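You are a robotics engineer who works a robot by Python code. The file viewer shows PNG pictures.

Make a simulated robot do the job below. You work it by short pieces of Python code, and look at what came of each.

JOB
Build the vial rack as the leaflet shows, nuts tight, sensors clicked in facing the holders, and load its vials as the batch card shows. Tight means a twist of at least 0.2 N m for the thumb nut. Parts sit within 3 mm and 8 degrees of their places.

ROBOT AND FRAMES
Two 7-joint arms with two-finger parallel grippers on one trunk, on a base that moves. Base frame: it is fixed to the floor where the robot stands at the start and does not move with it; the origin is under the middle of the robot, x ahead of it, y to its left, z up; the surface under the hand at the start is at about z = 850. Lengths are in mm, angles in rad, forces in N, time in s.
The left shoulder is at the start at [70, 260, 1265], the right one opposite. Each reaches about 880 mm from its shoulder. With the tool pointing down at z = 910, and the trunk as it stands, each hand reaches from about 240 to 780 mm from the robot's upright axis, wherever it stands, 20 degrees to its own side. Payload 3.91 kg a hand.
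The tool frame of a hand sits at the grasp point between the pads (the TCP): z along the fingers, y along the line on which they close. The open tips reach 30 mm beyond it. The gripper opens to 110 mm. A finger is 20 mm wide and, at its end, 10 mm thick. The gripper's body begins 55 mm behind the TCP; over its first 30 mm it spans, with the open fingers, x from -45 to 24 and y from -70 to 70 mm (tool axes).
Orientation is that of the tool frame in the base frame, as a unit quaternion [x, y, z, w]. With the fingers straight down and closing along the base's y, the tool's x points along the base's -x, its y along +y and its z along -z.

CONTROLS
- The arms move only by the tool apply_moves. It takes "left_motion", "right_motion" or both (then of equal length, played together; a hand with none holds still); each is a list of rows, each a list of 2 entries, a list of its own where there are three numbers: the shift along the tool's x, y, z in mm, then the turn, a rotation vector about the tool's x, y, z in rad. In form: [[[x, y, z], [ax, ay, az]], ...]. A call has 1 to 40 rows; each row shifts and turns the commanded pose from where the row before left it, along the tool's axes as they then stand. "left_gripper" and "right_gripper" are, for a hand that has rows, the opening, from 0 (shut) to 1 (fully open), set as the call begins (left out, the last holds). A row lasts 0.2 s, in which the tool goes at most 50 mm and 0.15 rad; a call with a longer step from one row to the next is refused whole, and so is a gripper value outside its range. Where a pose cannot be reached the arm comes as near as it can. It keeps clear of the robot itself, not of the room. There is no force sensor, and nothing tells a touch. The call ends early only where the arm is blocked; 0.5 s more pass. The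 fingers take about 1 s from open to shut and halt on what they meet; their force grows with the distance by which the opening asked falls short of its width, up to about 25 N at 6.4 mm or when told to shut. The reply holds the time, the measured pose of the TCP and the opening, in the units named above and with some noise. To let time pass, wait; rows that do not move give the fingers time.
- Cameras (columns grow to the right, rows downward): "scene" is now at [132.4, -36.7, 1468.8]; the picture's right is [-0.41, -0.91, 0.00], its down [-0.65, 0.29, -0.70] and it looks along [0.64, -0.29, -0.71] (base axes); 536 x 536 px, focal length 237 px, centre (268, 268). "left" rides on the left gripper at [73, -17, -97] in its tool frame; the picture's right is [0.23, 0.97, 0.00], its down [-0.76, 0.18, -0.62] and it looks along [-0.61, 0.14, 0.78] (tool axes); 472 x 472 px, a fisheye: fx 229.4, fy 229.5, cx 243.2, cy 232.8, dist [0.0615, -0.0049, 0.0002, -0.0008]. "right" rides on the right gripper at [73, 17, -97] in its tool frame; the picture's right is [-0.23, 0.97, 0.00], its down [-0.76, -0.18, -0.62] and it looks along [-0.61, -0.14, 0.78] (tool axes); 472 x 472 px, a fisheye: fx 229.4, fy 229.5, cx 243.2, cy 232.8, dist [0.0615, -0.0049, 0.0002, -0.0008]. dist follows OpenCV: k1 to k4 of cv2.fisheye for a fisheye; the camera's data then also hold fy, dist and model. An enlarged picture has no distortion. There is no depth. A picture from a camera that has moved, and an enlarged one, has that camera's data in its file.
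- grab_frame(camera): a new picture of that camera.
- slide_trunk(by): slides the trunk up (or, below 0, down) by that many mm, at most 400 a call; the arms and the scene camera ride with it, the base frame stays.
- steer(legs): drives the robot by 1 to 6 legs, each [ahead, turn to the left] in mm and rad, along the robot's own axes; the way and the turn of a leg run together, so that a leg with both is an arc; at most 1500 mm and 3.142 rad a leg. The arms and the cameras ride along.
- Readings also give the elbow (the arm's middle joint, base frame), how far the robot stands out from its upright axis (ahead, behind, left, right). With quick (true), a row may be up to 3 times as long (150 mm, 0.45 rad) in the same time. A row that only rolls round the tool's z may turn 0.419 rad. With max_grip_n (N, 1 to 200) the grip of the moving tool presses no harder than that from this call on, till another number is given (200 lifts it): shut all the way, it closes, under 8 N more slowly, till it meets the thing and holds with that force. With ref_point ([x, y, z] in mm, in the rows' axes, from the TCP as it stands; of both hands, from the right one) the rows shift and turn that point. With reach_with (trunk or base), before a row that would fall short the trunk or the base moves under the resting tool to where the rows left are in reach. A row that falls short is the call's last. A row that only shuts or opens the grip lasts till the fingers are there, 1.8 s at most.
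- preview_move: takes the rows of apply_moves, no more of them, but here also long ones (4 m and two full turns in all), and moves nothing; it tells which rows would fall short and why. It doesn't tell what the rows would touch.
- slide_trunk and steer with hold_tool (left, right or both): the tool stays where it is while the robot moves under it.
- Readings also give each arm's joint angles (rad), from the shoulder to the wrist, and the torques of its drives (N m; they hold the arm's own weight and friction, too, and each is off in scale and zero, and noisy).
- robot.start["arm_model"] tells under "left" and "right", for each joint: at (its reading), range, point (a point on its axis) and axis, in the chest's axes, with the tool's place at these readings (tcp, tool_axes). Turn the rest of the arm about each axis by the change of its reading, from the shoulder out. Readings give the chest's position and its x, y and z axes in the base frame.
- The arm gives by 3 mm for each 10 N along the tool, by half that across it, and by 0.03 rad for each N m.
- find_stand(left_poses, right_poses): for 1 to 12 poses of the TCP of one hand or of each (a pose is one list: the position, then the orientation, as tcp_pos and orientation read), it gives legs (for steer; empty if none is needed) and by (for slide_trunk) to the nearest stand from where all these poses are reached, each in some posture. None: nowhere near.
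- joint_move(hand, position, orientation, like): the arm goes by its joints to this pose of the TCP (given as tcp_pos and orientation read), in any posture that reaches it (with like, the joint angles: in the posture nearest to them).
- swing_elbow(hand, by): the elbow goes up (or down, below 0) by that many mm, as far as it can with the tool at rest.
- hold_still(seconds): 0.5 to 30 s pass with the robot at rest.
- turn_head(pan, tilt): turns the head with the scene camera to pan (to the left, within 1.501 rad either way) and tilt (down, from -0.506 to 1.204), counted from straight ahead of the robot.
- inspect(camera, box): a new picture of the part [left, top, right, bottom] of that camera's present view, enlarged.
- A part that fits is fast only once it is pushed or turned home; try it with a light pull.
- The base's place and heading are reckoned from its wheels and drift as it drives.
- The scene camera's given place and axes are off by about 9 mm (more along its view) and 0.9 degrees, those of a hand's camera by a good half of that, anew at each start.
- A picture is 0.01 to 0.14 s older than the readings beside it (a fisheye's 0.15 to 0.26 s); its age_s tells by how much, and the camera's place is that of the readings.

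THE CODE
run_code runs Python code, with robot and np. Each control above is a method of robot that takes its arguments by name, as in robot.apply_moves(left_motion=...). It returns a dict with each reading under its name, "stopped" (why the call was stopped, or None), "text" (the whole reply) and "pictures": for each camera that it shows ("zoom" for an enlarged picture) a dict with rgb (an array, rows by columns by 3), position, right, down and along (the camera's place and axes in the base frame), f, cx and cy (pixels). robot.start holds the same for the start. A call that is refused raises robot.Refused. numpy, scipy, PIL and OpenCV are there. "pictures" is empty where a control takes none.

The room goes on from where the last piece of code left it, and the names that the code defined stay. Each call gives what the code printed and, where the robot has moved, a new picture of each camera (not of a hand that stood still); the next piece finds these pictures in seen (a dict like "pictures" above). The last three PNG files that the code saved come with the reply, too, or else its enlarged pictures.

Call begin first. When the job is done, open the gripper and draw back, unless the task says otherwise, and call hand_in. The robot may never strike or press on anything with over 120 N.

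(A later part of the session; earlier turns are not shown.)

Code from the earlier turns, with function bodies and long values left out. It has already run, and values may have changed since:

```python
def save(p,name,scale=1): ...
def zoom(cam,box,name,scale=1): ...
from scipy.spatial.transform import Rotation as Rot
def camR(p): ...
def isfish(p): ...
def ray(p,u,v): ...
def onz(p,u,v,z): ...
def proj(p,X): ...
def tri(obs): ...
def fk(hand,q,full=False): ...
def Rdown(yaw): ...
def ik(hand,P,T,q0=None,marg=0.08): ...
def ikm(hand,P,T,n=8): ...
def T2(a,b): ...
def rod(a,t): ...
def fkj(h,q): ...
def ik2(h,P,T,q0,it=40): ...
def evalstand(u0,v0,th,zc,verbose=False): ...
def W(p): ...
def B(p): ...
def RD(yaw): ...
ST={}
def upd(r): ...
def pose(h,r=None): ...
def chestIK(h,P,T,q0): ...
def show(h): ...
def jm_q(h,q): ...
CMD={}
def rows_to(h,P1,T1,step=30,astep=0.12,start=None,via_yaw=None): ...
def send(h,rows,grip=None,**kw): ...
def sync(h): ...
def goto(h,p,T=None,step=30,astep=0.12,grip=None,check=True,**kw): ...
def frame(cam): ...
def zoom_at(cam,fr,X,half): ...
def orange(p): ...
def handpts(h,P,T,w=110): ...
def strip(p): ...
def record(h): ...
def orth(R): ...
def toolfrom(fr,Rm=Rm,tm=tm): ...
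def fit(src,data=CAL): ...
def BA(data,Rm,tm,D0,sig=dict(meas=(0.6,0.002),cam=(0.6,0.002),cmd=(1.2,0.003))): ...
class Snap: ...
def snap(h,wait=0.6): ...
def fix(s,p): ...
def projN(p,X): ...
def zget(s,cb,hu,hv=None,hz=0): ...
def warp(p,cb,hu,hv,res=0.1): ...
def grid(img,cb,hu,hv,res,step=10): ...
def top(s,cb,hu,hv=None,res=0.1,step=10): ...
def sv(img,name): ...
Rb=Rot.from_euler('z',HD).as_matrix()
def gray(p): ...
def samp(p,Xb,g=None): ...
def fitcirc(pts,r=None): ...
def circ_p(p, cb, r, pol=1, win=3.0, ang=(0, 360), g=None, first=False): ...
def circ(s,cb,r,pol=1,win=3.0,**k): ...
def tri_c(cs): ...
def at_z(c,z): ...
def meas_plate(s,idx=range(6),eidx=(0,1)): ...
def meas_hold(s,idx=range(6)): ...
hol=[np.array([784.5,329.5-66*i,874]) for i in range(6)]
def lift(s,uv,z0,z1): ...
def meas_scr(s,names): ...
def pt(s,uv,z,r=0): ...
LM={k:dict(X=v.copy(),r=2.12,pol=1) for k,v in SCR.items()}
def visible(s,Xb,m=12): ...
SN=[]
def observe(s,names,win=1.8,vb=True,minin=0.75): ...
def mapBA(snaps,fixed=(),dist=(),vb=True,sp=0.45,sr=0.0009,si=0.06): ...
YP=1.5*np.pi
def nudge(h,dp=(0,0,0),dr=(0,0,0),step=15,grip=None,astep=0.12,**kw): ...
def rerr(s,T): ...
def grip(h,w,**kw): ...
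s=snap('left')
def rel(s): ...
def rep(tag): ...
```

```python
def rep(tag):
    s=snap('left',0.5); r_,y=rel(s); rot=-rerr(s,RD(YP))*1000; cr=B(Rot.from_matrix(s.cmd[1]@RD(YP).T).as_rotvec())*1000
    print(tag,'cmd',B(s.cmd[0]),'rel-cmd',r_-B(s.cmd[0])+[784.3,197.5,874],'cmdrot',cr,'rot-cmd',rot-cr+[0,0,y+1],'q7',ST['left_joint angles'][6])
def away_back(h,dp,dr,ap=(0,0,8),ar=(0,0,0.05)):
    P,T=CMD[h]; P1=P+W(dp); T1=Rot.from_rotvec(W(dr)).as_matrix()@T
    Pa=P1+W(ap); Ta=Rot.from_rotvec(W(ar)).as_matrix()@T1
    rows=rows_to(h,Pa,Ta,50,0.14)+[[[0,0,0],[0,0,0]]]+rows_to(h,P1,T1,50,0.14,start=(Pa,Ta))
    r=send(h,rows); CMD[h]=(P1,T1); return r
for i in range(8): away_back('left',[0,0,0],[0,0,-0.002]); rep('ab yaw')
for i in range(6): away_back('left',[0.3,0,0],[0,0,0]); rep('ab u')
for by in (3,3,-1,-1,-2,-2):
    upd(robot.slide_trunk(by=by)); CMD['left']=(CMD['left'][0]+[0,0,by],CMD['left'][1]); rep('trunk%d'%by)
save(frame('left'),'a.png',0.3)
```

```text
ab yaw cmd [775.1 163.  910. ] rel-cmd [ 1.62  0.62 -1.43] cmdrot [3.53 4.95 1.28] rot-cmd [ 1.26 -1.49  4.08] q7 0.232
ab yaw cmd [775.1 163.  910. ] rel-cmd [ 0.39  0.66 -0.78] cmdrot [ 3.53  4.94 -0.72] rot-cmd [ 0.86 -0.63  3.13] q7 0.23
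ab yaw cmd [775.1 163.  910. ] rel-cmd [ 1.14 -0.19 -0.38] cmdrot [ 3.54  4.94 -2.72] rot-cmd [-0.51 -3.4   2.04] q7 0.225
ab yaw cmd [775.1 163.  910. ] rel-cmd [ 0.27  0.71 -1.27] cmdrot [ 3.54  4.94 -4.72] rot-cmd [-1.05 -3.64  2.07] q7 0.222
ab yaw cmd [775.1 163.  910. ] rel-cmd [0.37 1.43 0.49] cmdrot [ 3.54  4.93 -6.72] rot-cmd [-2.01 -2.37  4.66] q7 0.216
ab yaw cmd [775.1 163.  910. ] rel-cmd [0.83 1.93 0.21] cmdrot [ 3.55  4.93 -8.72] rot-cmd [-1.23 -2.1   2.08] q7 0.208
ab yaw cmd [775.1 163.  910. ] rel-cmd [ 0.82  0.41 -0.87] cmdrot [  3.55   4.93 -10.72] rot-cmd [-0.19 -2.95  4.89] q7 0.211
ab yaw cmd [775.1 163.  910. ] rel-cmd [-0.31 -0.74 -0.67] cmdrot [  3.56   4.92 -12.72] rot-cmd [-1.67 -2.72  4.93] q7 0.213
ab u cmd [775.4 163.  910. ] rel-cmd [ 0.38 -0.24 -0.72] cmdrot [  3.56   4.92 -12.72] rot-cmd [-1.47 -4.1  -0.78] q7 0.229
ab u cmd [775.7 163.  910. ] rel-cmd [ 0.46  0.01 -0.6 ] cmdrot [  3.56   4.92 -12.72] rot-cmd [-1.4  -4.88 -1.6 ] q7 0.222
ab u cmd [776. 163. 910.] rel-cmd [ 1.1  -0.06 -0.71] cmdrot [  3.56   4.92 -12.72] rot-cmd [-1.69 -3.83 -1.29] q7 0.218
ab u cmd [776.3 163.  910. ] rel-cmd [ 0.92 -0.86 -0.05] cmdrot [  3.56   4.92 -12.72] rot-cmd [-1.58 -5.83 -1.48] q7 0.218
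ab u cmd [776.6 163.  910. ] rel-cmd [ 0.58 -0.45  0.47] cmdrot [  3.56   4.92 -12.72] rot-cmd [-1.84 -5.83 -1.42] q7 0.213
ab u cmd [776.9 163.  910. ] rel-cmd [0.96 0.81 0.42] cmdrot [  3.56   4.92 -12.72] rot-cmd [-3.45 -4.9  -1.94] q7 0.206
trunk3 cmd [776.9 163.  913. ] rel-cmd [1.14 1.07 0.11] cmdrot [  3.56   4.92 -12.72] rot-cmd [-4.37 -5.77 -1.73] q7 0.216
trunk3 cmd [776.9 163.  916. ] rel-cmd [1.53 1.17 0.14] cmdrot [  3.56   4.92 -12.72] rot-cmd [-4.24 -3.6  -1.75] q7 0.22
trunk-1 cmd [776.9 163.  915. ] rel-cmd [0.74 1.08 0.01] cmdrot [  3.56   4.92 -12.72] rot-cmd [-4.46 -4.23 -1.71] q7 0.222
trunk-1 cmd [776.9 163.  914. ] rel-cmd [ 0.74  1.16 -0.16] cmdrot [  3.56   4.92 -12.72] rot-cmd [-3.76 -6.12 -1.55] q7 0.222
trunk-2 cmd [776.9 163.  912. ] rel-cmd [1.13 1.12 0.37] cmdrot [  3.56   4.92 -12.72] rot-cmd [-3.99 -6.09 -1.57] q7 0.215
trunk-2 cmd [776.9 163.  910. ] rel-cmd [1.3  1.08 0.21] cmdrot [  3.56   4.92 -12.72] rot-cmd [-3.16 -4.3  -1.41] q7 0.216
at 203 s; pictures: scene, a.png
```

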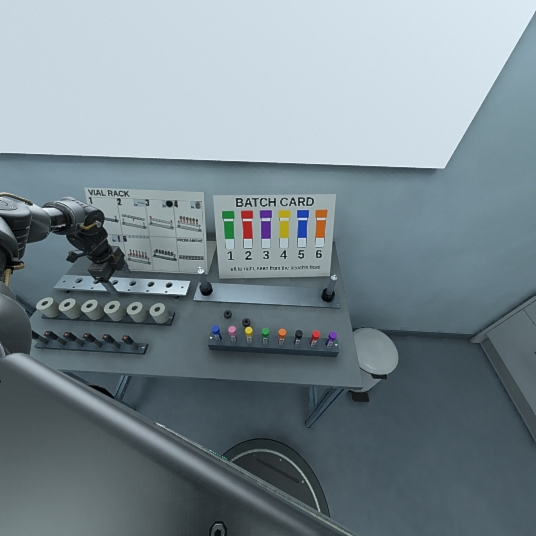

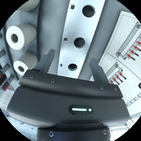

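```python
P,T=CMD['left']; away_back('left',np.array([776.3,163.8,910])-B(P),B(Rot.from_matrix(Rot.from_rotvec(W([0.002,0.003,-0.001])).as_matrix()@RD(YP)@T.T).as_rotvec()))
nudge('left',[0,0,-25],step=10)
s=snap('left'); r_,y=rel(s); print('tcp rel plate centre',r_+[7,33,0],-rerr(s,RD(YP))*1000,y)
```

```text
tcp rel plate centre [ 1.93  0.93 11.22] [ 0.6  -0.25 -0.14] 0.10320338352181505
at 206 s; pictures: scene, left, 767_zoom.png, 768_zoom.png
```

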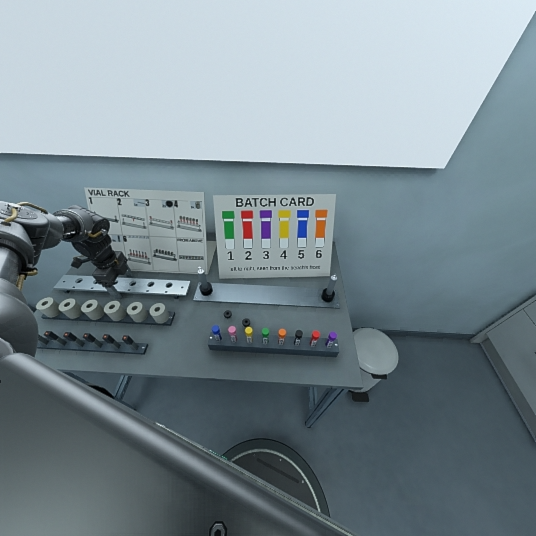

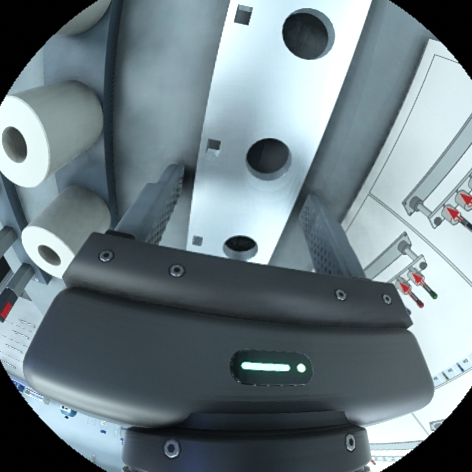

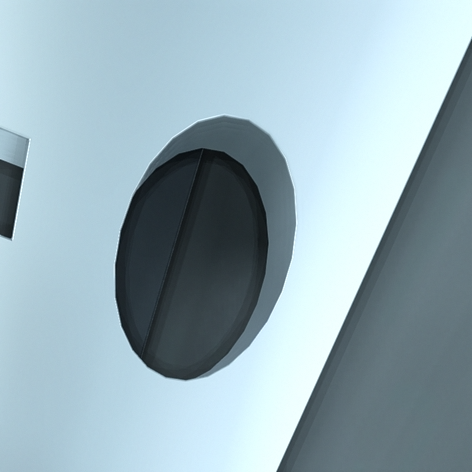

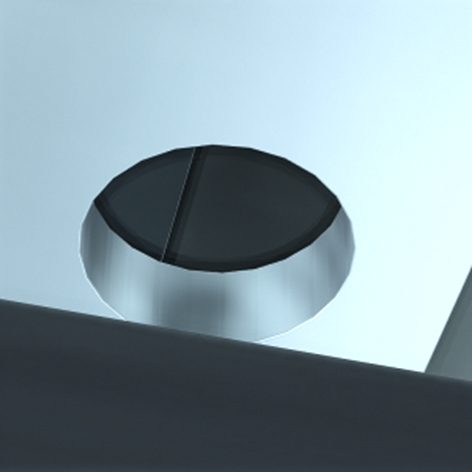

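```python
nudge('left',[-1.7,-0.5,0])
s=snap('left'); r_,y=rel(s); print('tcp rel plate centre',r_+[7,33,0],-rerr(s,RD(YP))*1000,y)
print(grip('left',0))
s=snap('left'); r_,y=rel(s); print('tcp rel plate centre',r_+[7,33,0],-rerr(s,RD(YP))*1000,y, B(s.P))
nudge('left',[0,0,12],step=4)
for h_ in hol: h_[2]=886
s=snap('left'); r_,y=rel(s); print('tcp rel plate centre',r_+[7,33,0],-rerr(s,RD(YP))*1000,y, B(s.P),ST['left_gripper_width'])
save(s.fr,'a.png',2)
sc=frame('scene'); c=proj(sc,W([777,165,880])); zoom('scene',[c[0]-80,c[1]-60,c[0]+80,c[1]+60],'b.png',1.8)
```

```text
tcp rel plate centre [-1.15 -0.37 10.55] [-0.1  -0.05 -0.76] 0.6379382725873524
59.4
tcp rel plate centre [-0.14 -0.15 11.2 ] [-0.04 -1.66 -0.61] 1.1047945486363508 [775.88 164.77 885.25]
tcp rel plate centre [-0.11 -0.14 11.19] [ 0.17 -0.54 -0.02] 0.5526856783716142 [776.1  163.87 896.97] 59.4
at 212 s; pictures: scene, left, a.png, b.png
```

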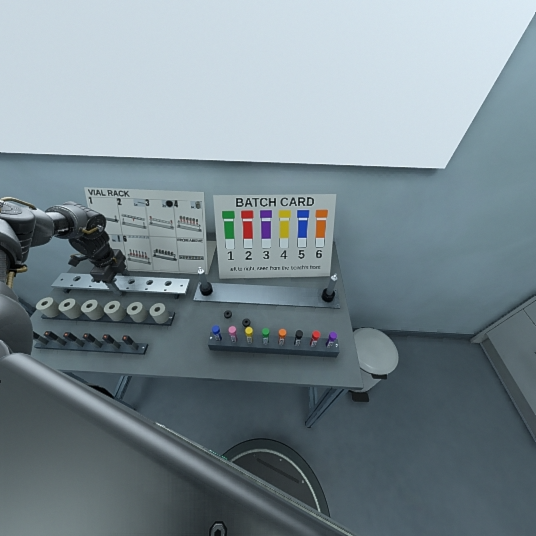

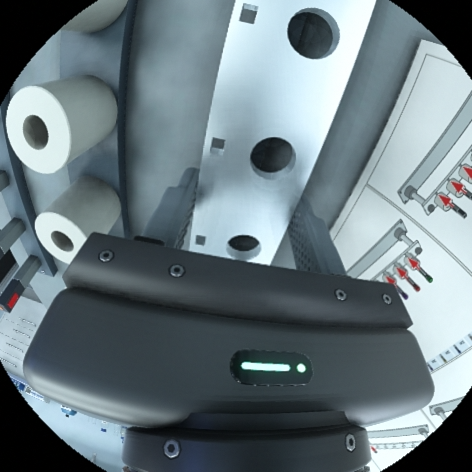

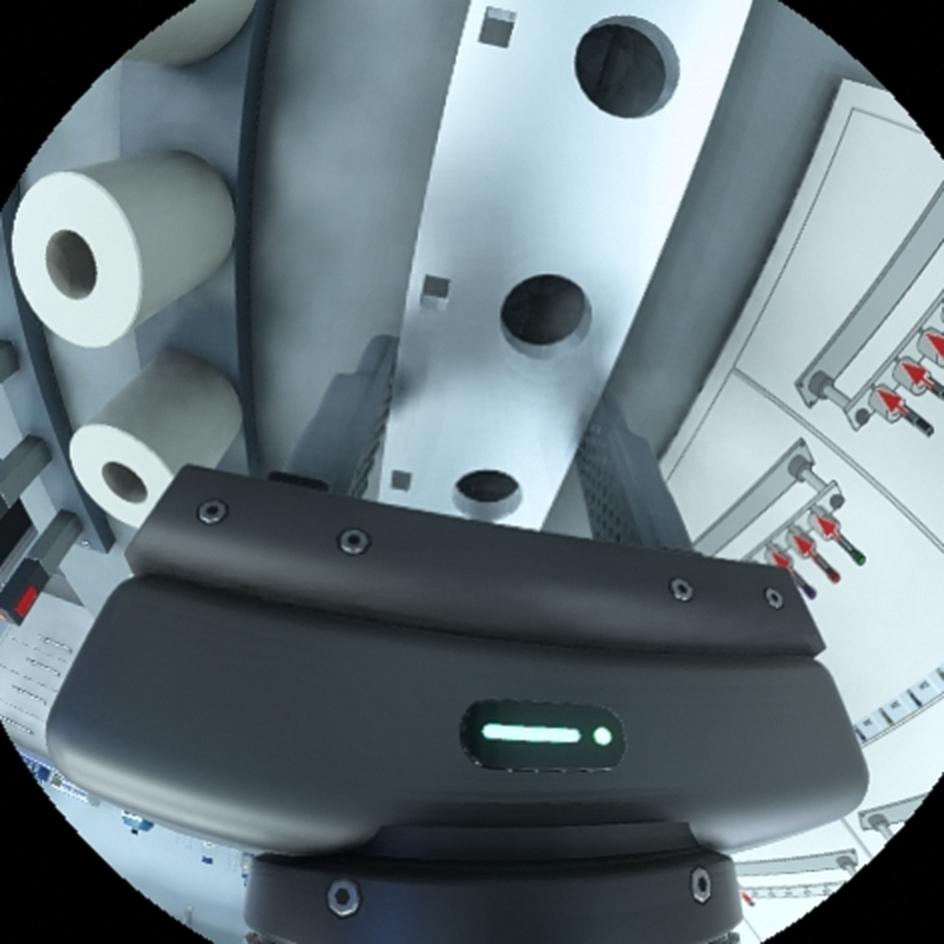

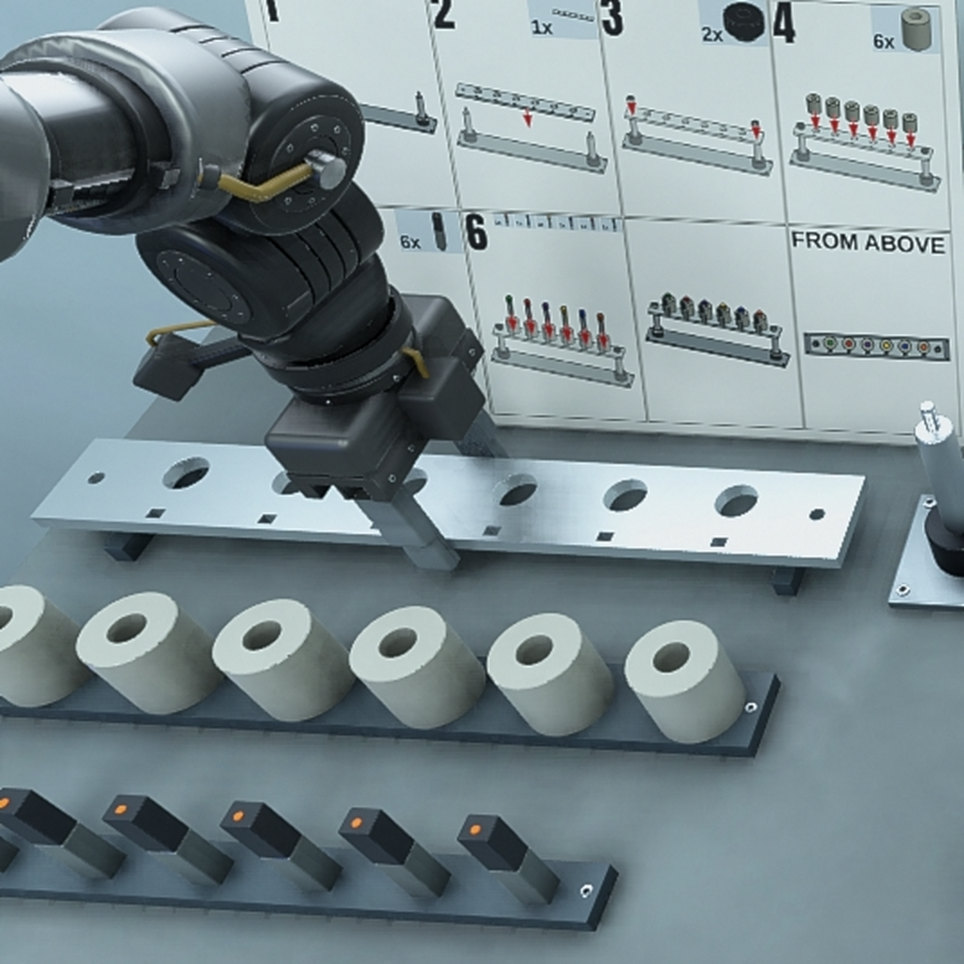

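```python
Tc=CMD['left'][1]
goto('left',[770,163,1035],Tc,step=15); show('left')
goto('left',[768,-100,1035],Tc,step=20); show('left')
goto('left',[777.5,-350,1030],Tc,step=20); show('left')
def plate_in_tool(s,zrel=11.2):
    Pb=B(s.P); Tb=Rb.T@s.T
    cs=[circ(s,Pb+Tb@np.array([x,7,zrel]),12.3,win=2.5) for x in (99,-33)]
    o=cs[0]['o']; X=[]
    for c in cs:
        d=Tb.T@(c['c']-o); oc=Tb.T@(o-Pb); X.append((oc,d))
    # plane z=zt in tool with 132 spacing
    def at(zt): return [oc+d*(zt-oc[2])/d[2] for oc,d in X]
    a=at(zrel); k=132/np.linalg.norm(a[0]-a[1]); zt=X[0][0][2]+(zrel-X[0][0][2])*k; a=at(zt)
    ex=(a[0]-a[1])/132; ey=np.cross([0,0,1],ex); c=(a[0]+a[1])/2-33*ex-7*ey
    return c,ex,[round(c_['r'],2) for c_ in cs],[c_['inl'] for c_ in cs]
s=snap('left'); print(plate_in_tool(s)); observe(s,['N1','N2'])
```

```text
left bench [ 769.44  164.41 1036.1 ] ypr [-1.571, 0.0, 0.0] w 59.4 q [ 1.66  1.31 -1.94  1.11 -1.33  0.14  0.16] t 214.5
left bench [ 767.62 -101.55 1033.2 ] ypr [-1.571, 0.0, 0.0] w 59.4 q [ 1.68  1.   -1.94  1.66 -1.29  0.03  0.99] t 218.2
left bench [ 778.41 -349.37 1030.3 ] ypr [-1.57, 0.0, 0.003] w 59.4 q [ 1.67  0.4  -1.99  1.41 -1.21  0.15  1.36] t 221.4
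(array([ 0.15,  0.09, 11.3 ]), array([1., 0., 0.]), [np.float64(12.27), np.float64(12.28)], [1.0, 0.9111111111111111])
N1 [0.28 0.2  0.  ] 4.98 0.92 
N2 [0.18 0.27 0.  ] 4.99 0.99
at 222 s; pictures: scene, left, 797_zoom.png, 798_zoom.png, 799_zoom.png
```

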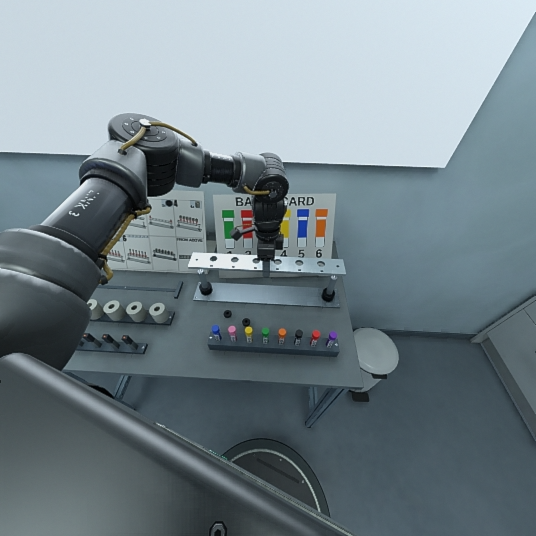

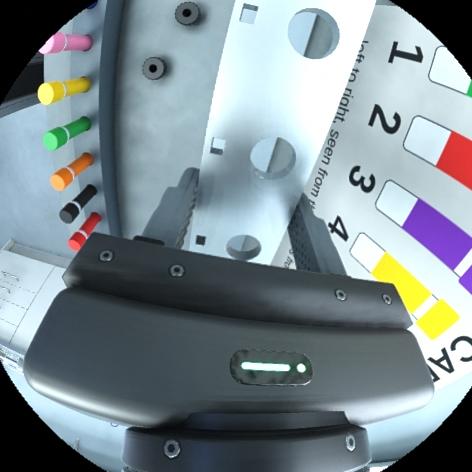

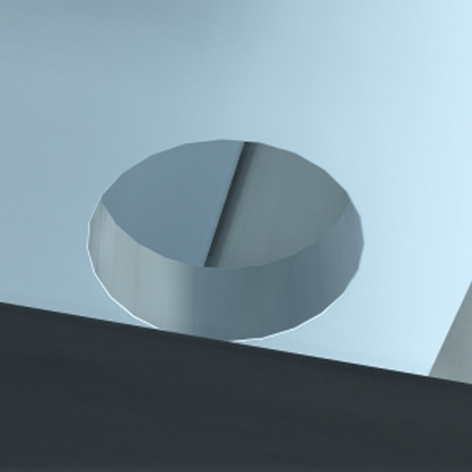

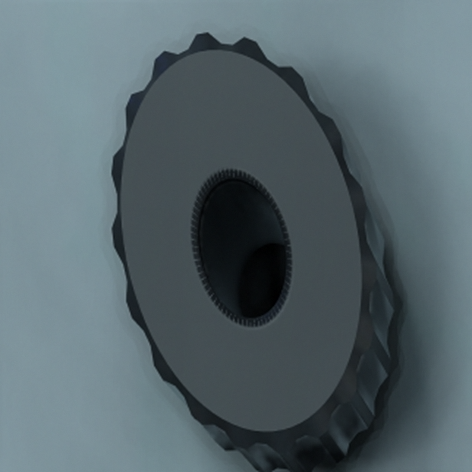

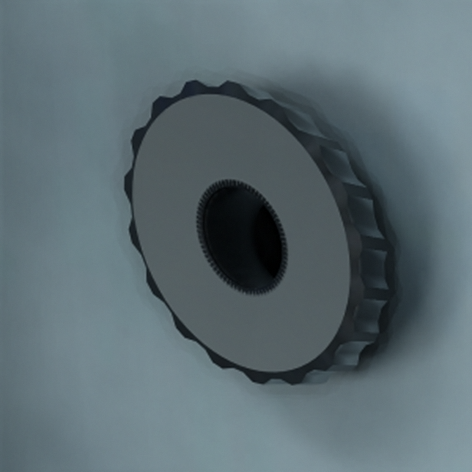

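```python
def locate(s,names,win=1.8,vb=False):
    observe(s,names,win=win,vb=vb,minin=0.7); SN.remove(s)
    mapBA([s],fixed=list(LM),vb=False); return s
def plate_err(wait=0.6):
    s=snap('left',wait); locate(s,['N1','N2']); c,ex,_,_=plate_in_tool(s)
    eL=s.Pb+s.Tb@(c+215*ex+[0,0,10])-LM['TL']['X']; eR=s.Pb+s.Tb@(c-215*ex+[0,0,10])-LM['TR']['X']
    print('L',eL,'R',eR,'| n',len(s.obs),'corr',s.corr,'inhand',c,'z-cmd %.2f'%(s.Pb[2]-s.cmd[0][2])); return eL,eR,s
eL,eR,s=plate_err()
m=(eL+eR)/2; yawc=(eL[0]-eR[0])/430
nudge('left',[-m[0],-m[1],3.5-m[2]],[ -(eL[2]-eR[2])/430,0,yawc],step=10)
eL,eR,s=plate_err()
sc=frame('scene')
def sz(Xb,hp,name,scale=1.5):
    c=proj(frame('scene'),W(Xb)); return zoom('scene',[c[0]-hp,c[1]-hp,c[0]+hp,c[1]+hp],name,scale)
zL=sz(LM['TL']['X'],22,'a.png'); zR=sz(LM['TR']['X'],22,'b.png')
```

```text
L [ 0.69  0.31 24.17] R [ 0.01  0.31 23.97] | n 2 corr [-0.19  0.2   0.03  0.3   0.07  0.49] inhand [ 0.15  0.09 11.3 ] z-cmd 1.25
L [1.96 0.57 4.38] R [0.71 0.57 4.  ] | n 1 corr [ 0.51  0.33 -0.22  0.14 -0.4  -0.28] inhand [ 0.15  0.08 11.3 ] z-cmd 1.93
at 224 s; pictures: scene, left, a.png, b.png
```

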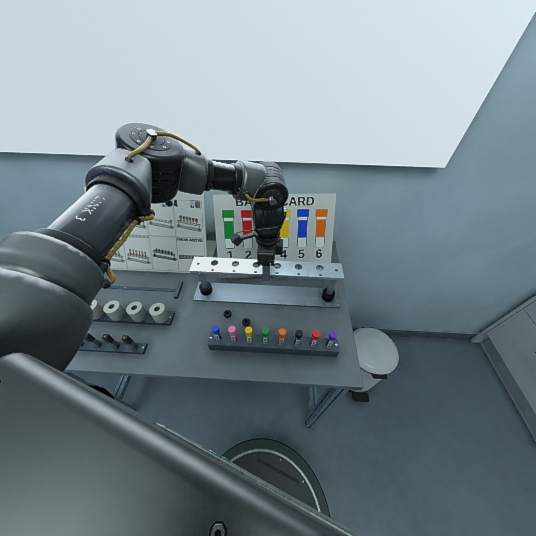

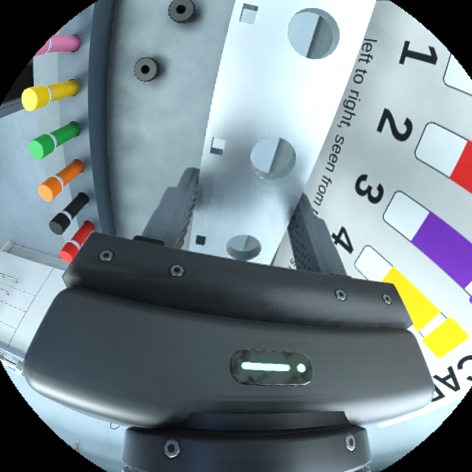

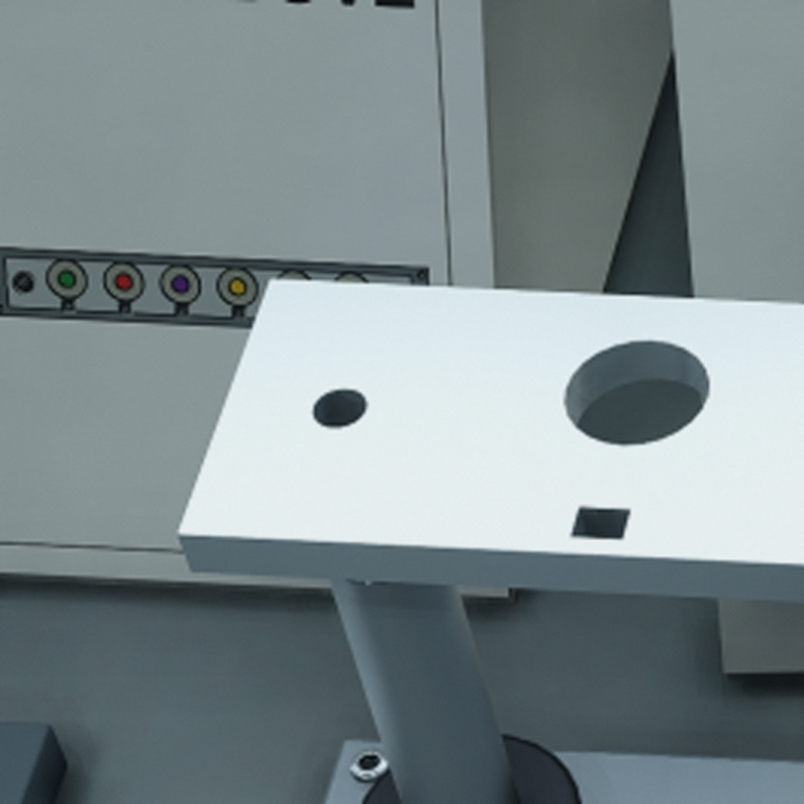

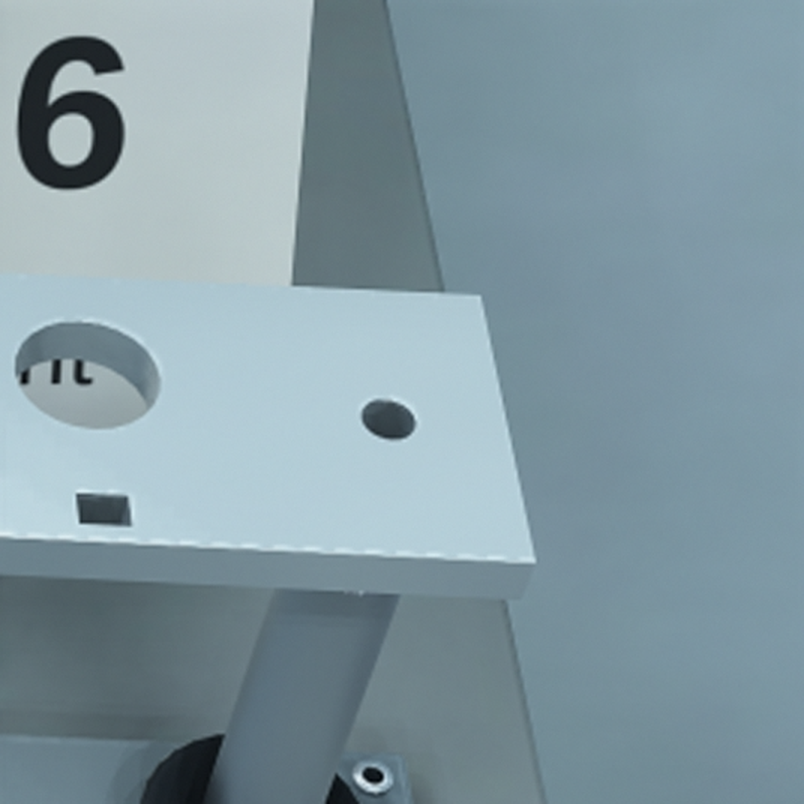

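```python
for it in range(8):
    if max(np.hypot(*eL[:2]),np.hypot(*eR[:2]))<0.55: break
    m=(eL+eR)/2; yawc=(eL[0]-eR[0])/430
    nudge('left',[-0.7*m[0],-0.7*m[1],0.7*(3.0-m[2])],[0,0,0.7*yawc],step=10)
    eL,eR,s=plate_err()
save(s.fr,'a.png',0.3)
```

```text
L [1.38 0.52 2.82] R [0.34 0.52 2.61] | n 1 corr [-0.1   0.23  0.03  0.14  0.07 -0.09] inhand [ 0.15  0.08 11.3 ] z-cmd 1.29
L [-0.39  1.24  2.21] R [2.08 1.25 1.87] | n 1 corr [ 0.44  1.36 -0.25  0.72 -0.37 -0.74] inhand [ 0.14  0.08 11.31] z-cmd 0.43
L [-0.28 -0.41  3.64] R [-0.53 -0.41  2.58] | n 1 corr [-0.07  0.63 -0.    0.36  0.04 -0.28] inhand [ 0.15  0.08 11.3 ] z-cmd 0.81
L [-0.31 -0.4   3.63] R [-0.59 -0.4   2.54] | n 1 corr [-0.03  0.7  -0.02  0.4   0.   -0.32] inhand [ 0.15  0.08 11.3 ] z-cmd 0.86
L [-0.39  0.5   3.72] R [-0.85  0.5   2.91] | n 1 corr [-0.15  0.07  0.05  0.05  0.11  0.  ] inhand [ 0.15  0.08 11.3 ] z-cmd 1.15
L [0.4  0.4  3.32] R [-0.31  0.4   2.38] | n 1 corr [ 0.31  0.86 -0.17  0.46 -0.25 -0.48] inhand [ 0.15  0.08 11.3 ] z-cmd 0.91
L [0.37 0.47 3.25] R [-0.32  0.47  2.56] | n 1 corr [ 0.17  0.92 -0.12  0.5  -0.15 -0.47] inhand [ 0.15  0.08 11.3 ] z-cmd 0.86
L [0.36 0.46 3.25] R [-0.33  0.46  2.56] | n 1 corr [ 0.16  0.92 -0.11  0.5  -0.14 -0.47] inhand [ 0.15  0.08 11.31] z-cmd 0.80
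at 233 s; pictures: scene, a.png
```

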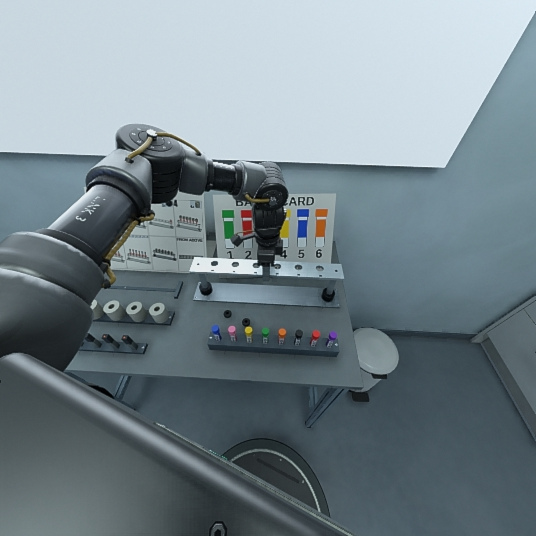

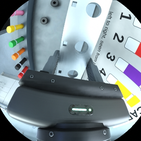

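```python
def trunk(by):
    r=upd(robot.slide_trunk(by=by))
    for h in CMD: CMD[h]=(CMD[h][0]+[0,0,by],CMD[h][1])
    return r
for by in (-3,-3,-3):
    trunk(by); eL,eR,s=plate_err(); print(ST['left_joint torques'])
zL=sz(LM['TL']['X'],22,'a.png',1); zR=sz(LM['TR']['X'],22,'b.png',1)
```

```text
L [0.16 0.31 0.13] R [-0.54  0.31 -0.7 ] | n 1 corr [ 0.28  0.27 -0.13  0.12 -0.22 -0.19] inhand [ 0.15  0.07 11.3 ] z-cmd 0.61
[25.22, -0.53, 6.06, -2.03, 0.06, 0.11, 0.0]
L [ 0.14  0.06 -1.73] R [-0.19  0.06 -2.92] | n 1 corr [ 0.15  0.11 -0.07  0.05 -0.11 -0.09] inhand [ 0.15  0.08 11.3 ] z-cmd 1.56
[24.75, -0.48, 6.05, -2.14, 0.04, 0.11, 0.02]
L [ 0.56 -0.1  -4.87] R [ 0.2  -0.1  -6.01] | n 1 corr [ 0.53  0.15 -0.22  0.03 -0.39 -0.2 ] inhand [ 0.15  0.08 11.3 ] z-cmd 1.45
[24.8, -0.84, 6.04, -2.16, 0.07, 0.14, 0.02]
at 237 s; pictures: scene, right, left, a.png, b.png
```

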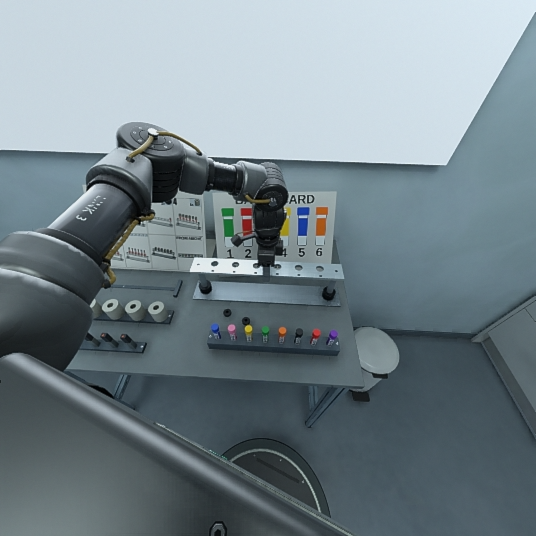

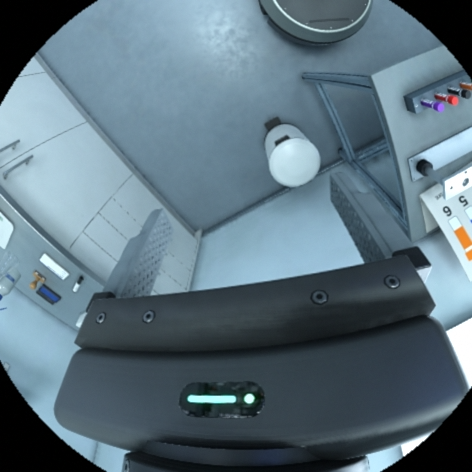

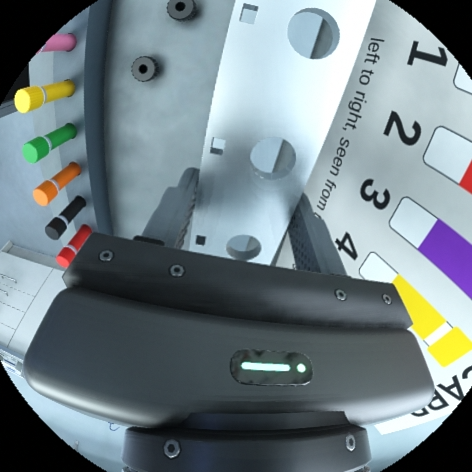

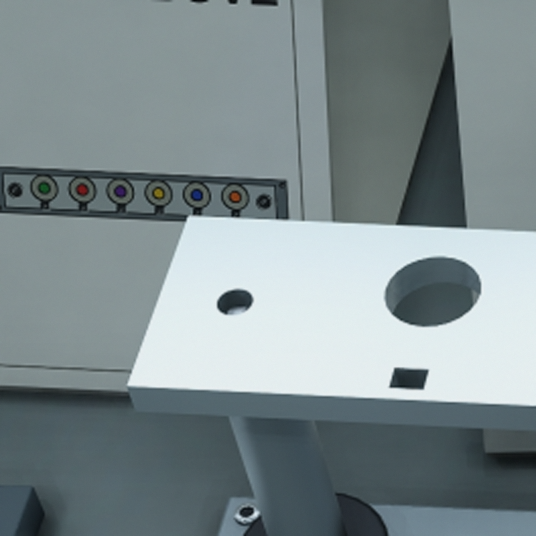

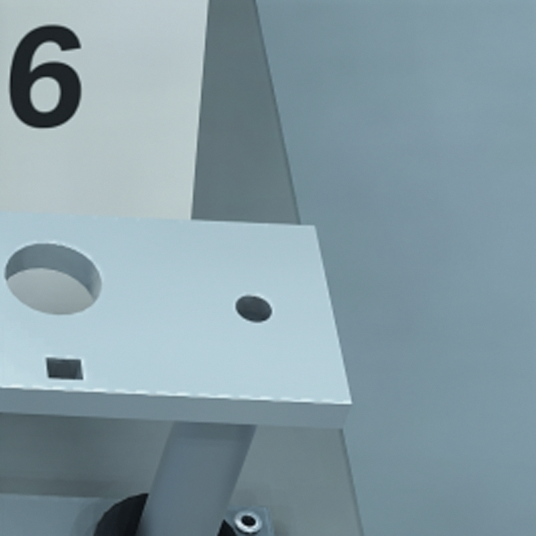

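```python
for by in (-6,-5,-2,-1.5):
    trunk(by); eL,eR,s=plate_err(); print(ST['left_joint torques'])
zL=sz(LM['TL']['X'],22,'a.png',1); zR=sz(LM['TR']['X'],22,'b.png',1)
```

```text
L [  0.21  -0.32 -12.15] R [ -0.47  -0.32 -13.29] | n 1 corr [ 0.34  0.62 -0.18  0.28 -0.26 -0.37] inhand [ 0.15  0.07 11.3 ] z-cmd 0.17
[24.94, -0.63, 6.12, -1.95, 0.07, 0.12, 0.03]
L [  0.15  -0.42 -17.09] R [ -0.43  -0.42 -17.89] | n 1 corr [-1.03  0.26  0.43  0.23  0.71  0.13] inhand [ 0.15  0.08 11.3 ] z-cmd 0.40
[24.5, -0.87, 6.06, -1.94, 0.07, 0.08, 0.07]
L [  0.16  -0.38 -17.32] R [ -0.47  -0.38 -18.44] | n 1 corr [ 0.81 -0.23 -0.34 -0.19 -0.56 -0.09] inhand [ 0.15  0.08 11.3 ] z-cmd 2.01
[23.8, -0.45, 5.74, -1.95, 0.13, 0.15, 0.02]
L [ -0.16  -0.23 -17.53] R [ -0.97  -0.23 -18.18] | n 1 corr [ 0.71 -0.19 -0.29 -0.16 -0.49 -0.08] inhand [ 0.17  0.08 11.31] z-cmd 3.54
[21.48, -1.1, 5.02, -2.05, 0.12, 0.09, 0.02]
at 243 s; pictures: scene, right, left, a.png, b.png
```

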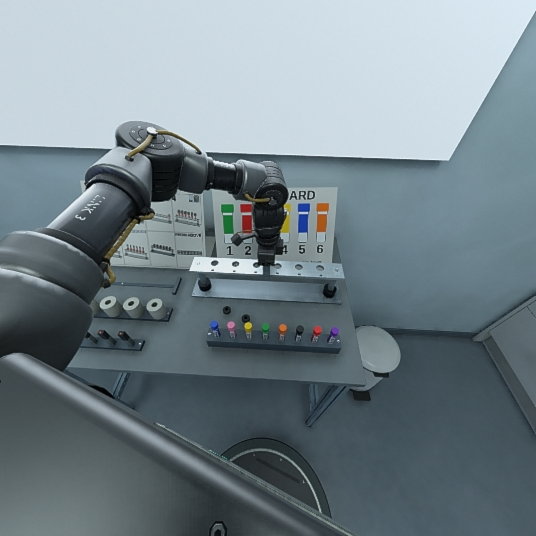

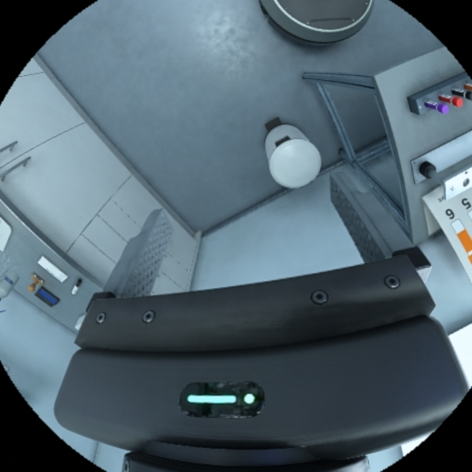

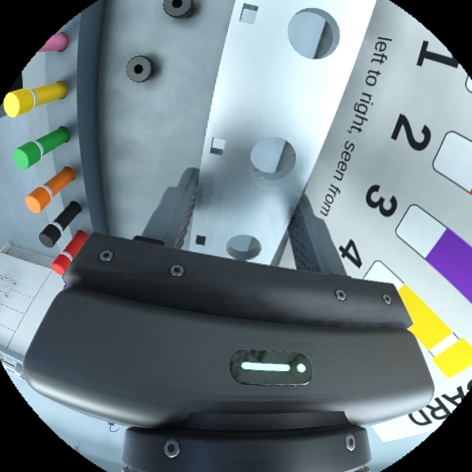

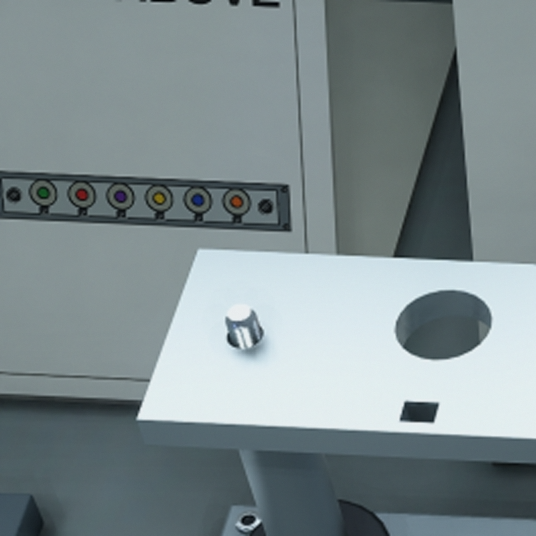

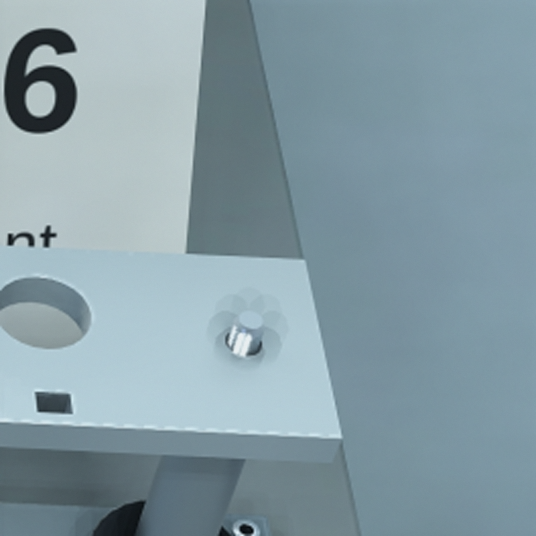

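```python
trunk(1.5)
print(grip('left',83))
nudge('left',[0,0,60],step=15); trunk(20)
show('left')
for i in range(6): LM['P%d'%i]=dict(X=np.array([785.2+0.075*(i-2.5),-350.1+165-66*i,977.9]),r=12.27,pol=1)
s=snap('left'); observe(s,['N1','N2']+['P%d'%i for i in range(6)])
goto('left',[740,-230,1060],RD(YP),grip=0.45)
s=snap('left'); observe(s,['N1','N2','TL','LF']+['P%d'%i for i in range(6)])
goto('left',[688,-226,1030],RD(1.25*np.pi))
s=snap('left'); observe(s,['N1','N2','TL','LF']+['P%d'%i for i in range(6)])
goto('left',[688,-226,1000],RD(np.pi)); show('left')
s=snap('left'); observe(s,['N1','N2','TL','LF']+['P%d'%i for i in range(6)])
zoom('scene',[130,130,330,330],'a.png',1.6)
```

```text
82.8
left bench [ 778.34 -350.63 1067.7 ] ypr [-1.561, 0.0, 0.0] w 82.8 q [ 1.75  0.41 -1.98  1.44 -1.25  0.2   1.38] t 247.0
N1 [-0.54 -1.29  0.  ] 4.96 0.96 
N2 [-0.55 -1.18  0.  ] 4.99 0.98 
P1 [-0.79 -1.14  0.  ] 12.26 1.0 
P2 [-0.77 -0.89  0.  ] 12.26 0.83 
P3 [-0.76 -0.69  0.  ] 12.25 1.0 
P4 [-0.73 -0.44  0.  ] 12.2 0.99 
N1 [-0.23 -0.66  0.  ] 5.0 0.98 
N2 [-0.26 -0.65  0.  ] 5.0 0.99 
TL [-0.06 -0.75  0.  ] 2.97 1.0 
LF [-0.06 -0.71  0.  ] 2.13 1.0 
P0 [-0.38 -0.46  0.  ] 12.32 1.0 
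P1 [-0.43 -0.45  0.  ] 12.29 0.64 REJ
P2 [-0.4  -0.42  0.  ] 12.27 1.0 
N1 [ 0.53 -0.74  0.  ] 5.0 1.0 
N2 [ 0.62 -0.71  0.  ] 4.99 1.0 
LF [ 0.45 -0.77  0.  ] 2.14 1.0 
P0 [ 0.21 -0.43  0.  ] 12.29 1.0 
P1 [ 0.27 -0.35  0.  ] 12.28 1.0 
P2 [ 0.36 -0.18  0.  ] 12.25 1.0 
P3 [ 0.44 -0.    0.  ] 12.21 0.99 
P4 [0.63 0.24 0.  ] 12.11 0.51 REJ
left bench [ 689.87 -225.   1001.3 ] ypr [3.141, -0.001, -0.004] w 49.9 q [ 1.75  0.74 -2.15  1.97 -1.1  -0.05 -0.05] t 253.8
N1 [ 0.21 -0.72  0.  ] 5.0 1.0 
N2 [ 0.08 -0.81  0.  ] 5.02 0.99 
TL [ 0.37 -1.24  0.  ] 3.23 0.54 REJ
LF [-0.8   0.29  0.  ] 2.47 0.41 REJ
P0 [ 0.29 -0.42  0.  ] 12.33 0.98 
P1 [ 0.24 -0.63  0.  ] 12.34 1.0 
P2 [ 0.27 -0.81  0.  ] 12.31 1.0
at 254 s; pictures: scene, right, left, a.png
```

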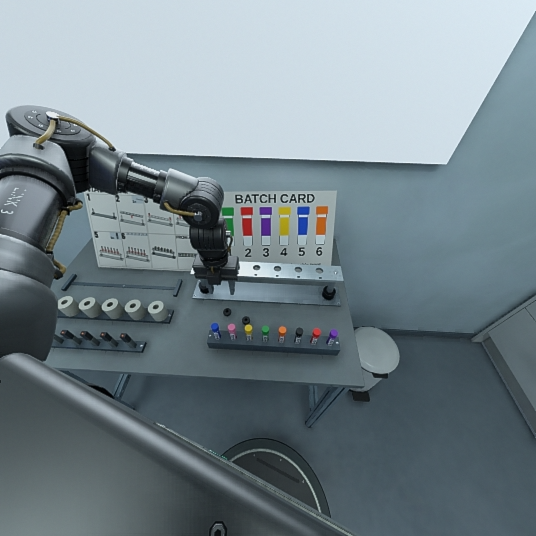

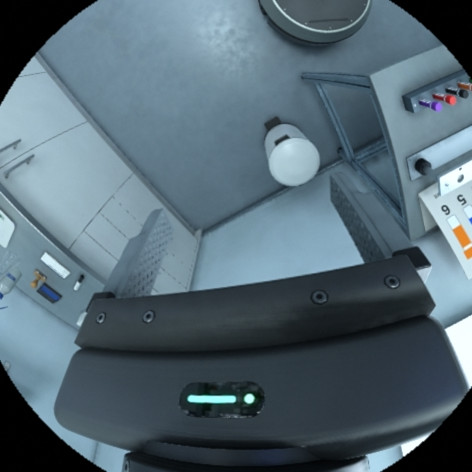

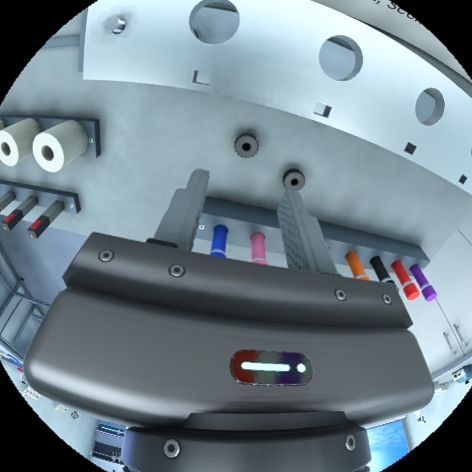

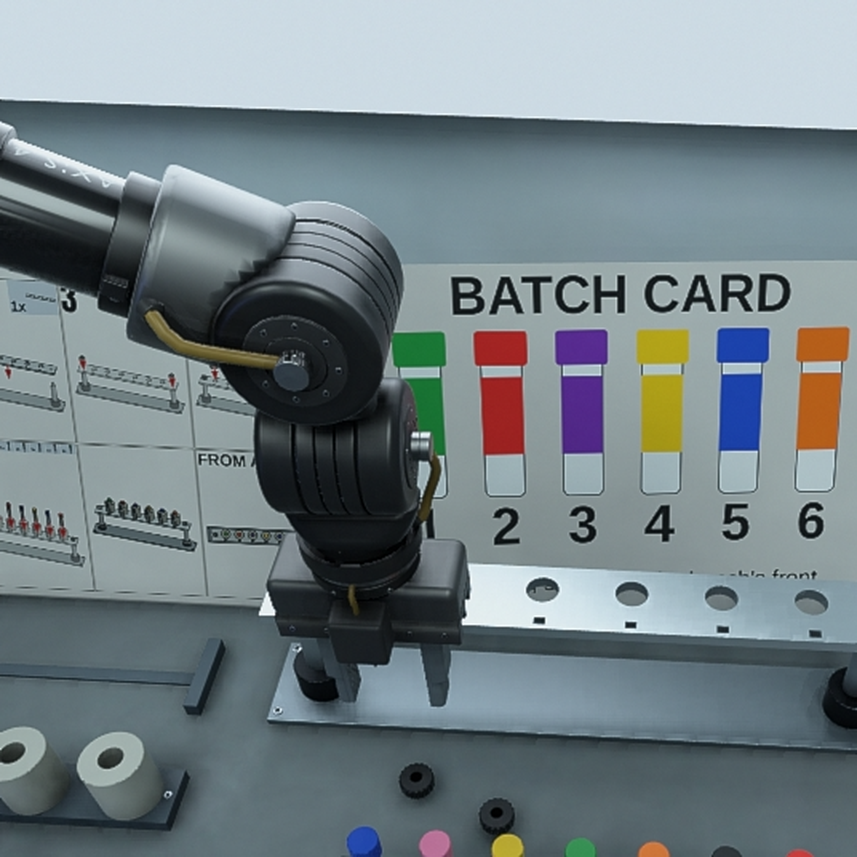

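```python
goto('left',[688,-226,1060],RD(np.pi))
goto('left',[688,-226,1060],RD(1.5*np.pi))
goto('left',[688,-226,1100],RD(2*np.pi-0.25)); show('left')
s1=snap('left'); save(s1.fr,'a.png',2)
goto('left',[688,-226,1010],RD(2*np.pi-0.25)); show('left')
s2=snap('left'); save(s2.fr,'b.png',2)
sz([688,-226,1060],50,'c.png',1.6)
```

```text
left bench [ 690.4  -223.92 1100.  ] ypr [-0.247, -0.001, -0.002] w 49.9 q [ 1.89  0.79 -2.    2.05 -1.3   0.11  2.89] t 261.4
left bench [ 689.02 -224.92 1008.1 ] ypr [-0.247, 0.0, 0.0] w 49.9 q [ 1.7   0.76 -2.06  1.96 -1.17 -0.06  2.82] t 263.2
at 264 s; pictures: scene, left, a.png, b.png, c.png
```

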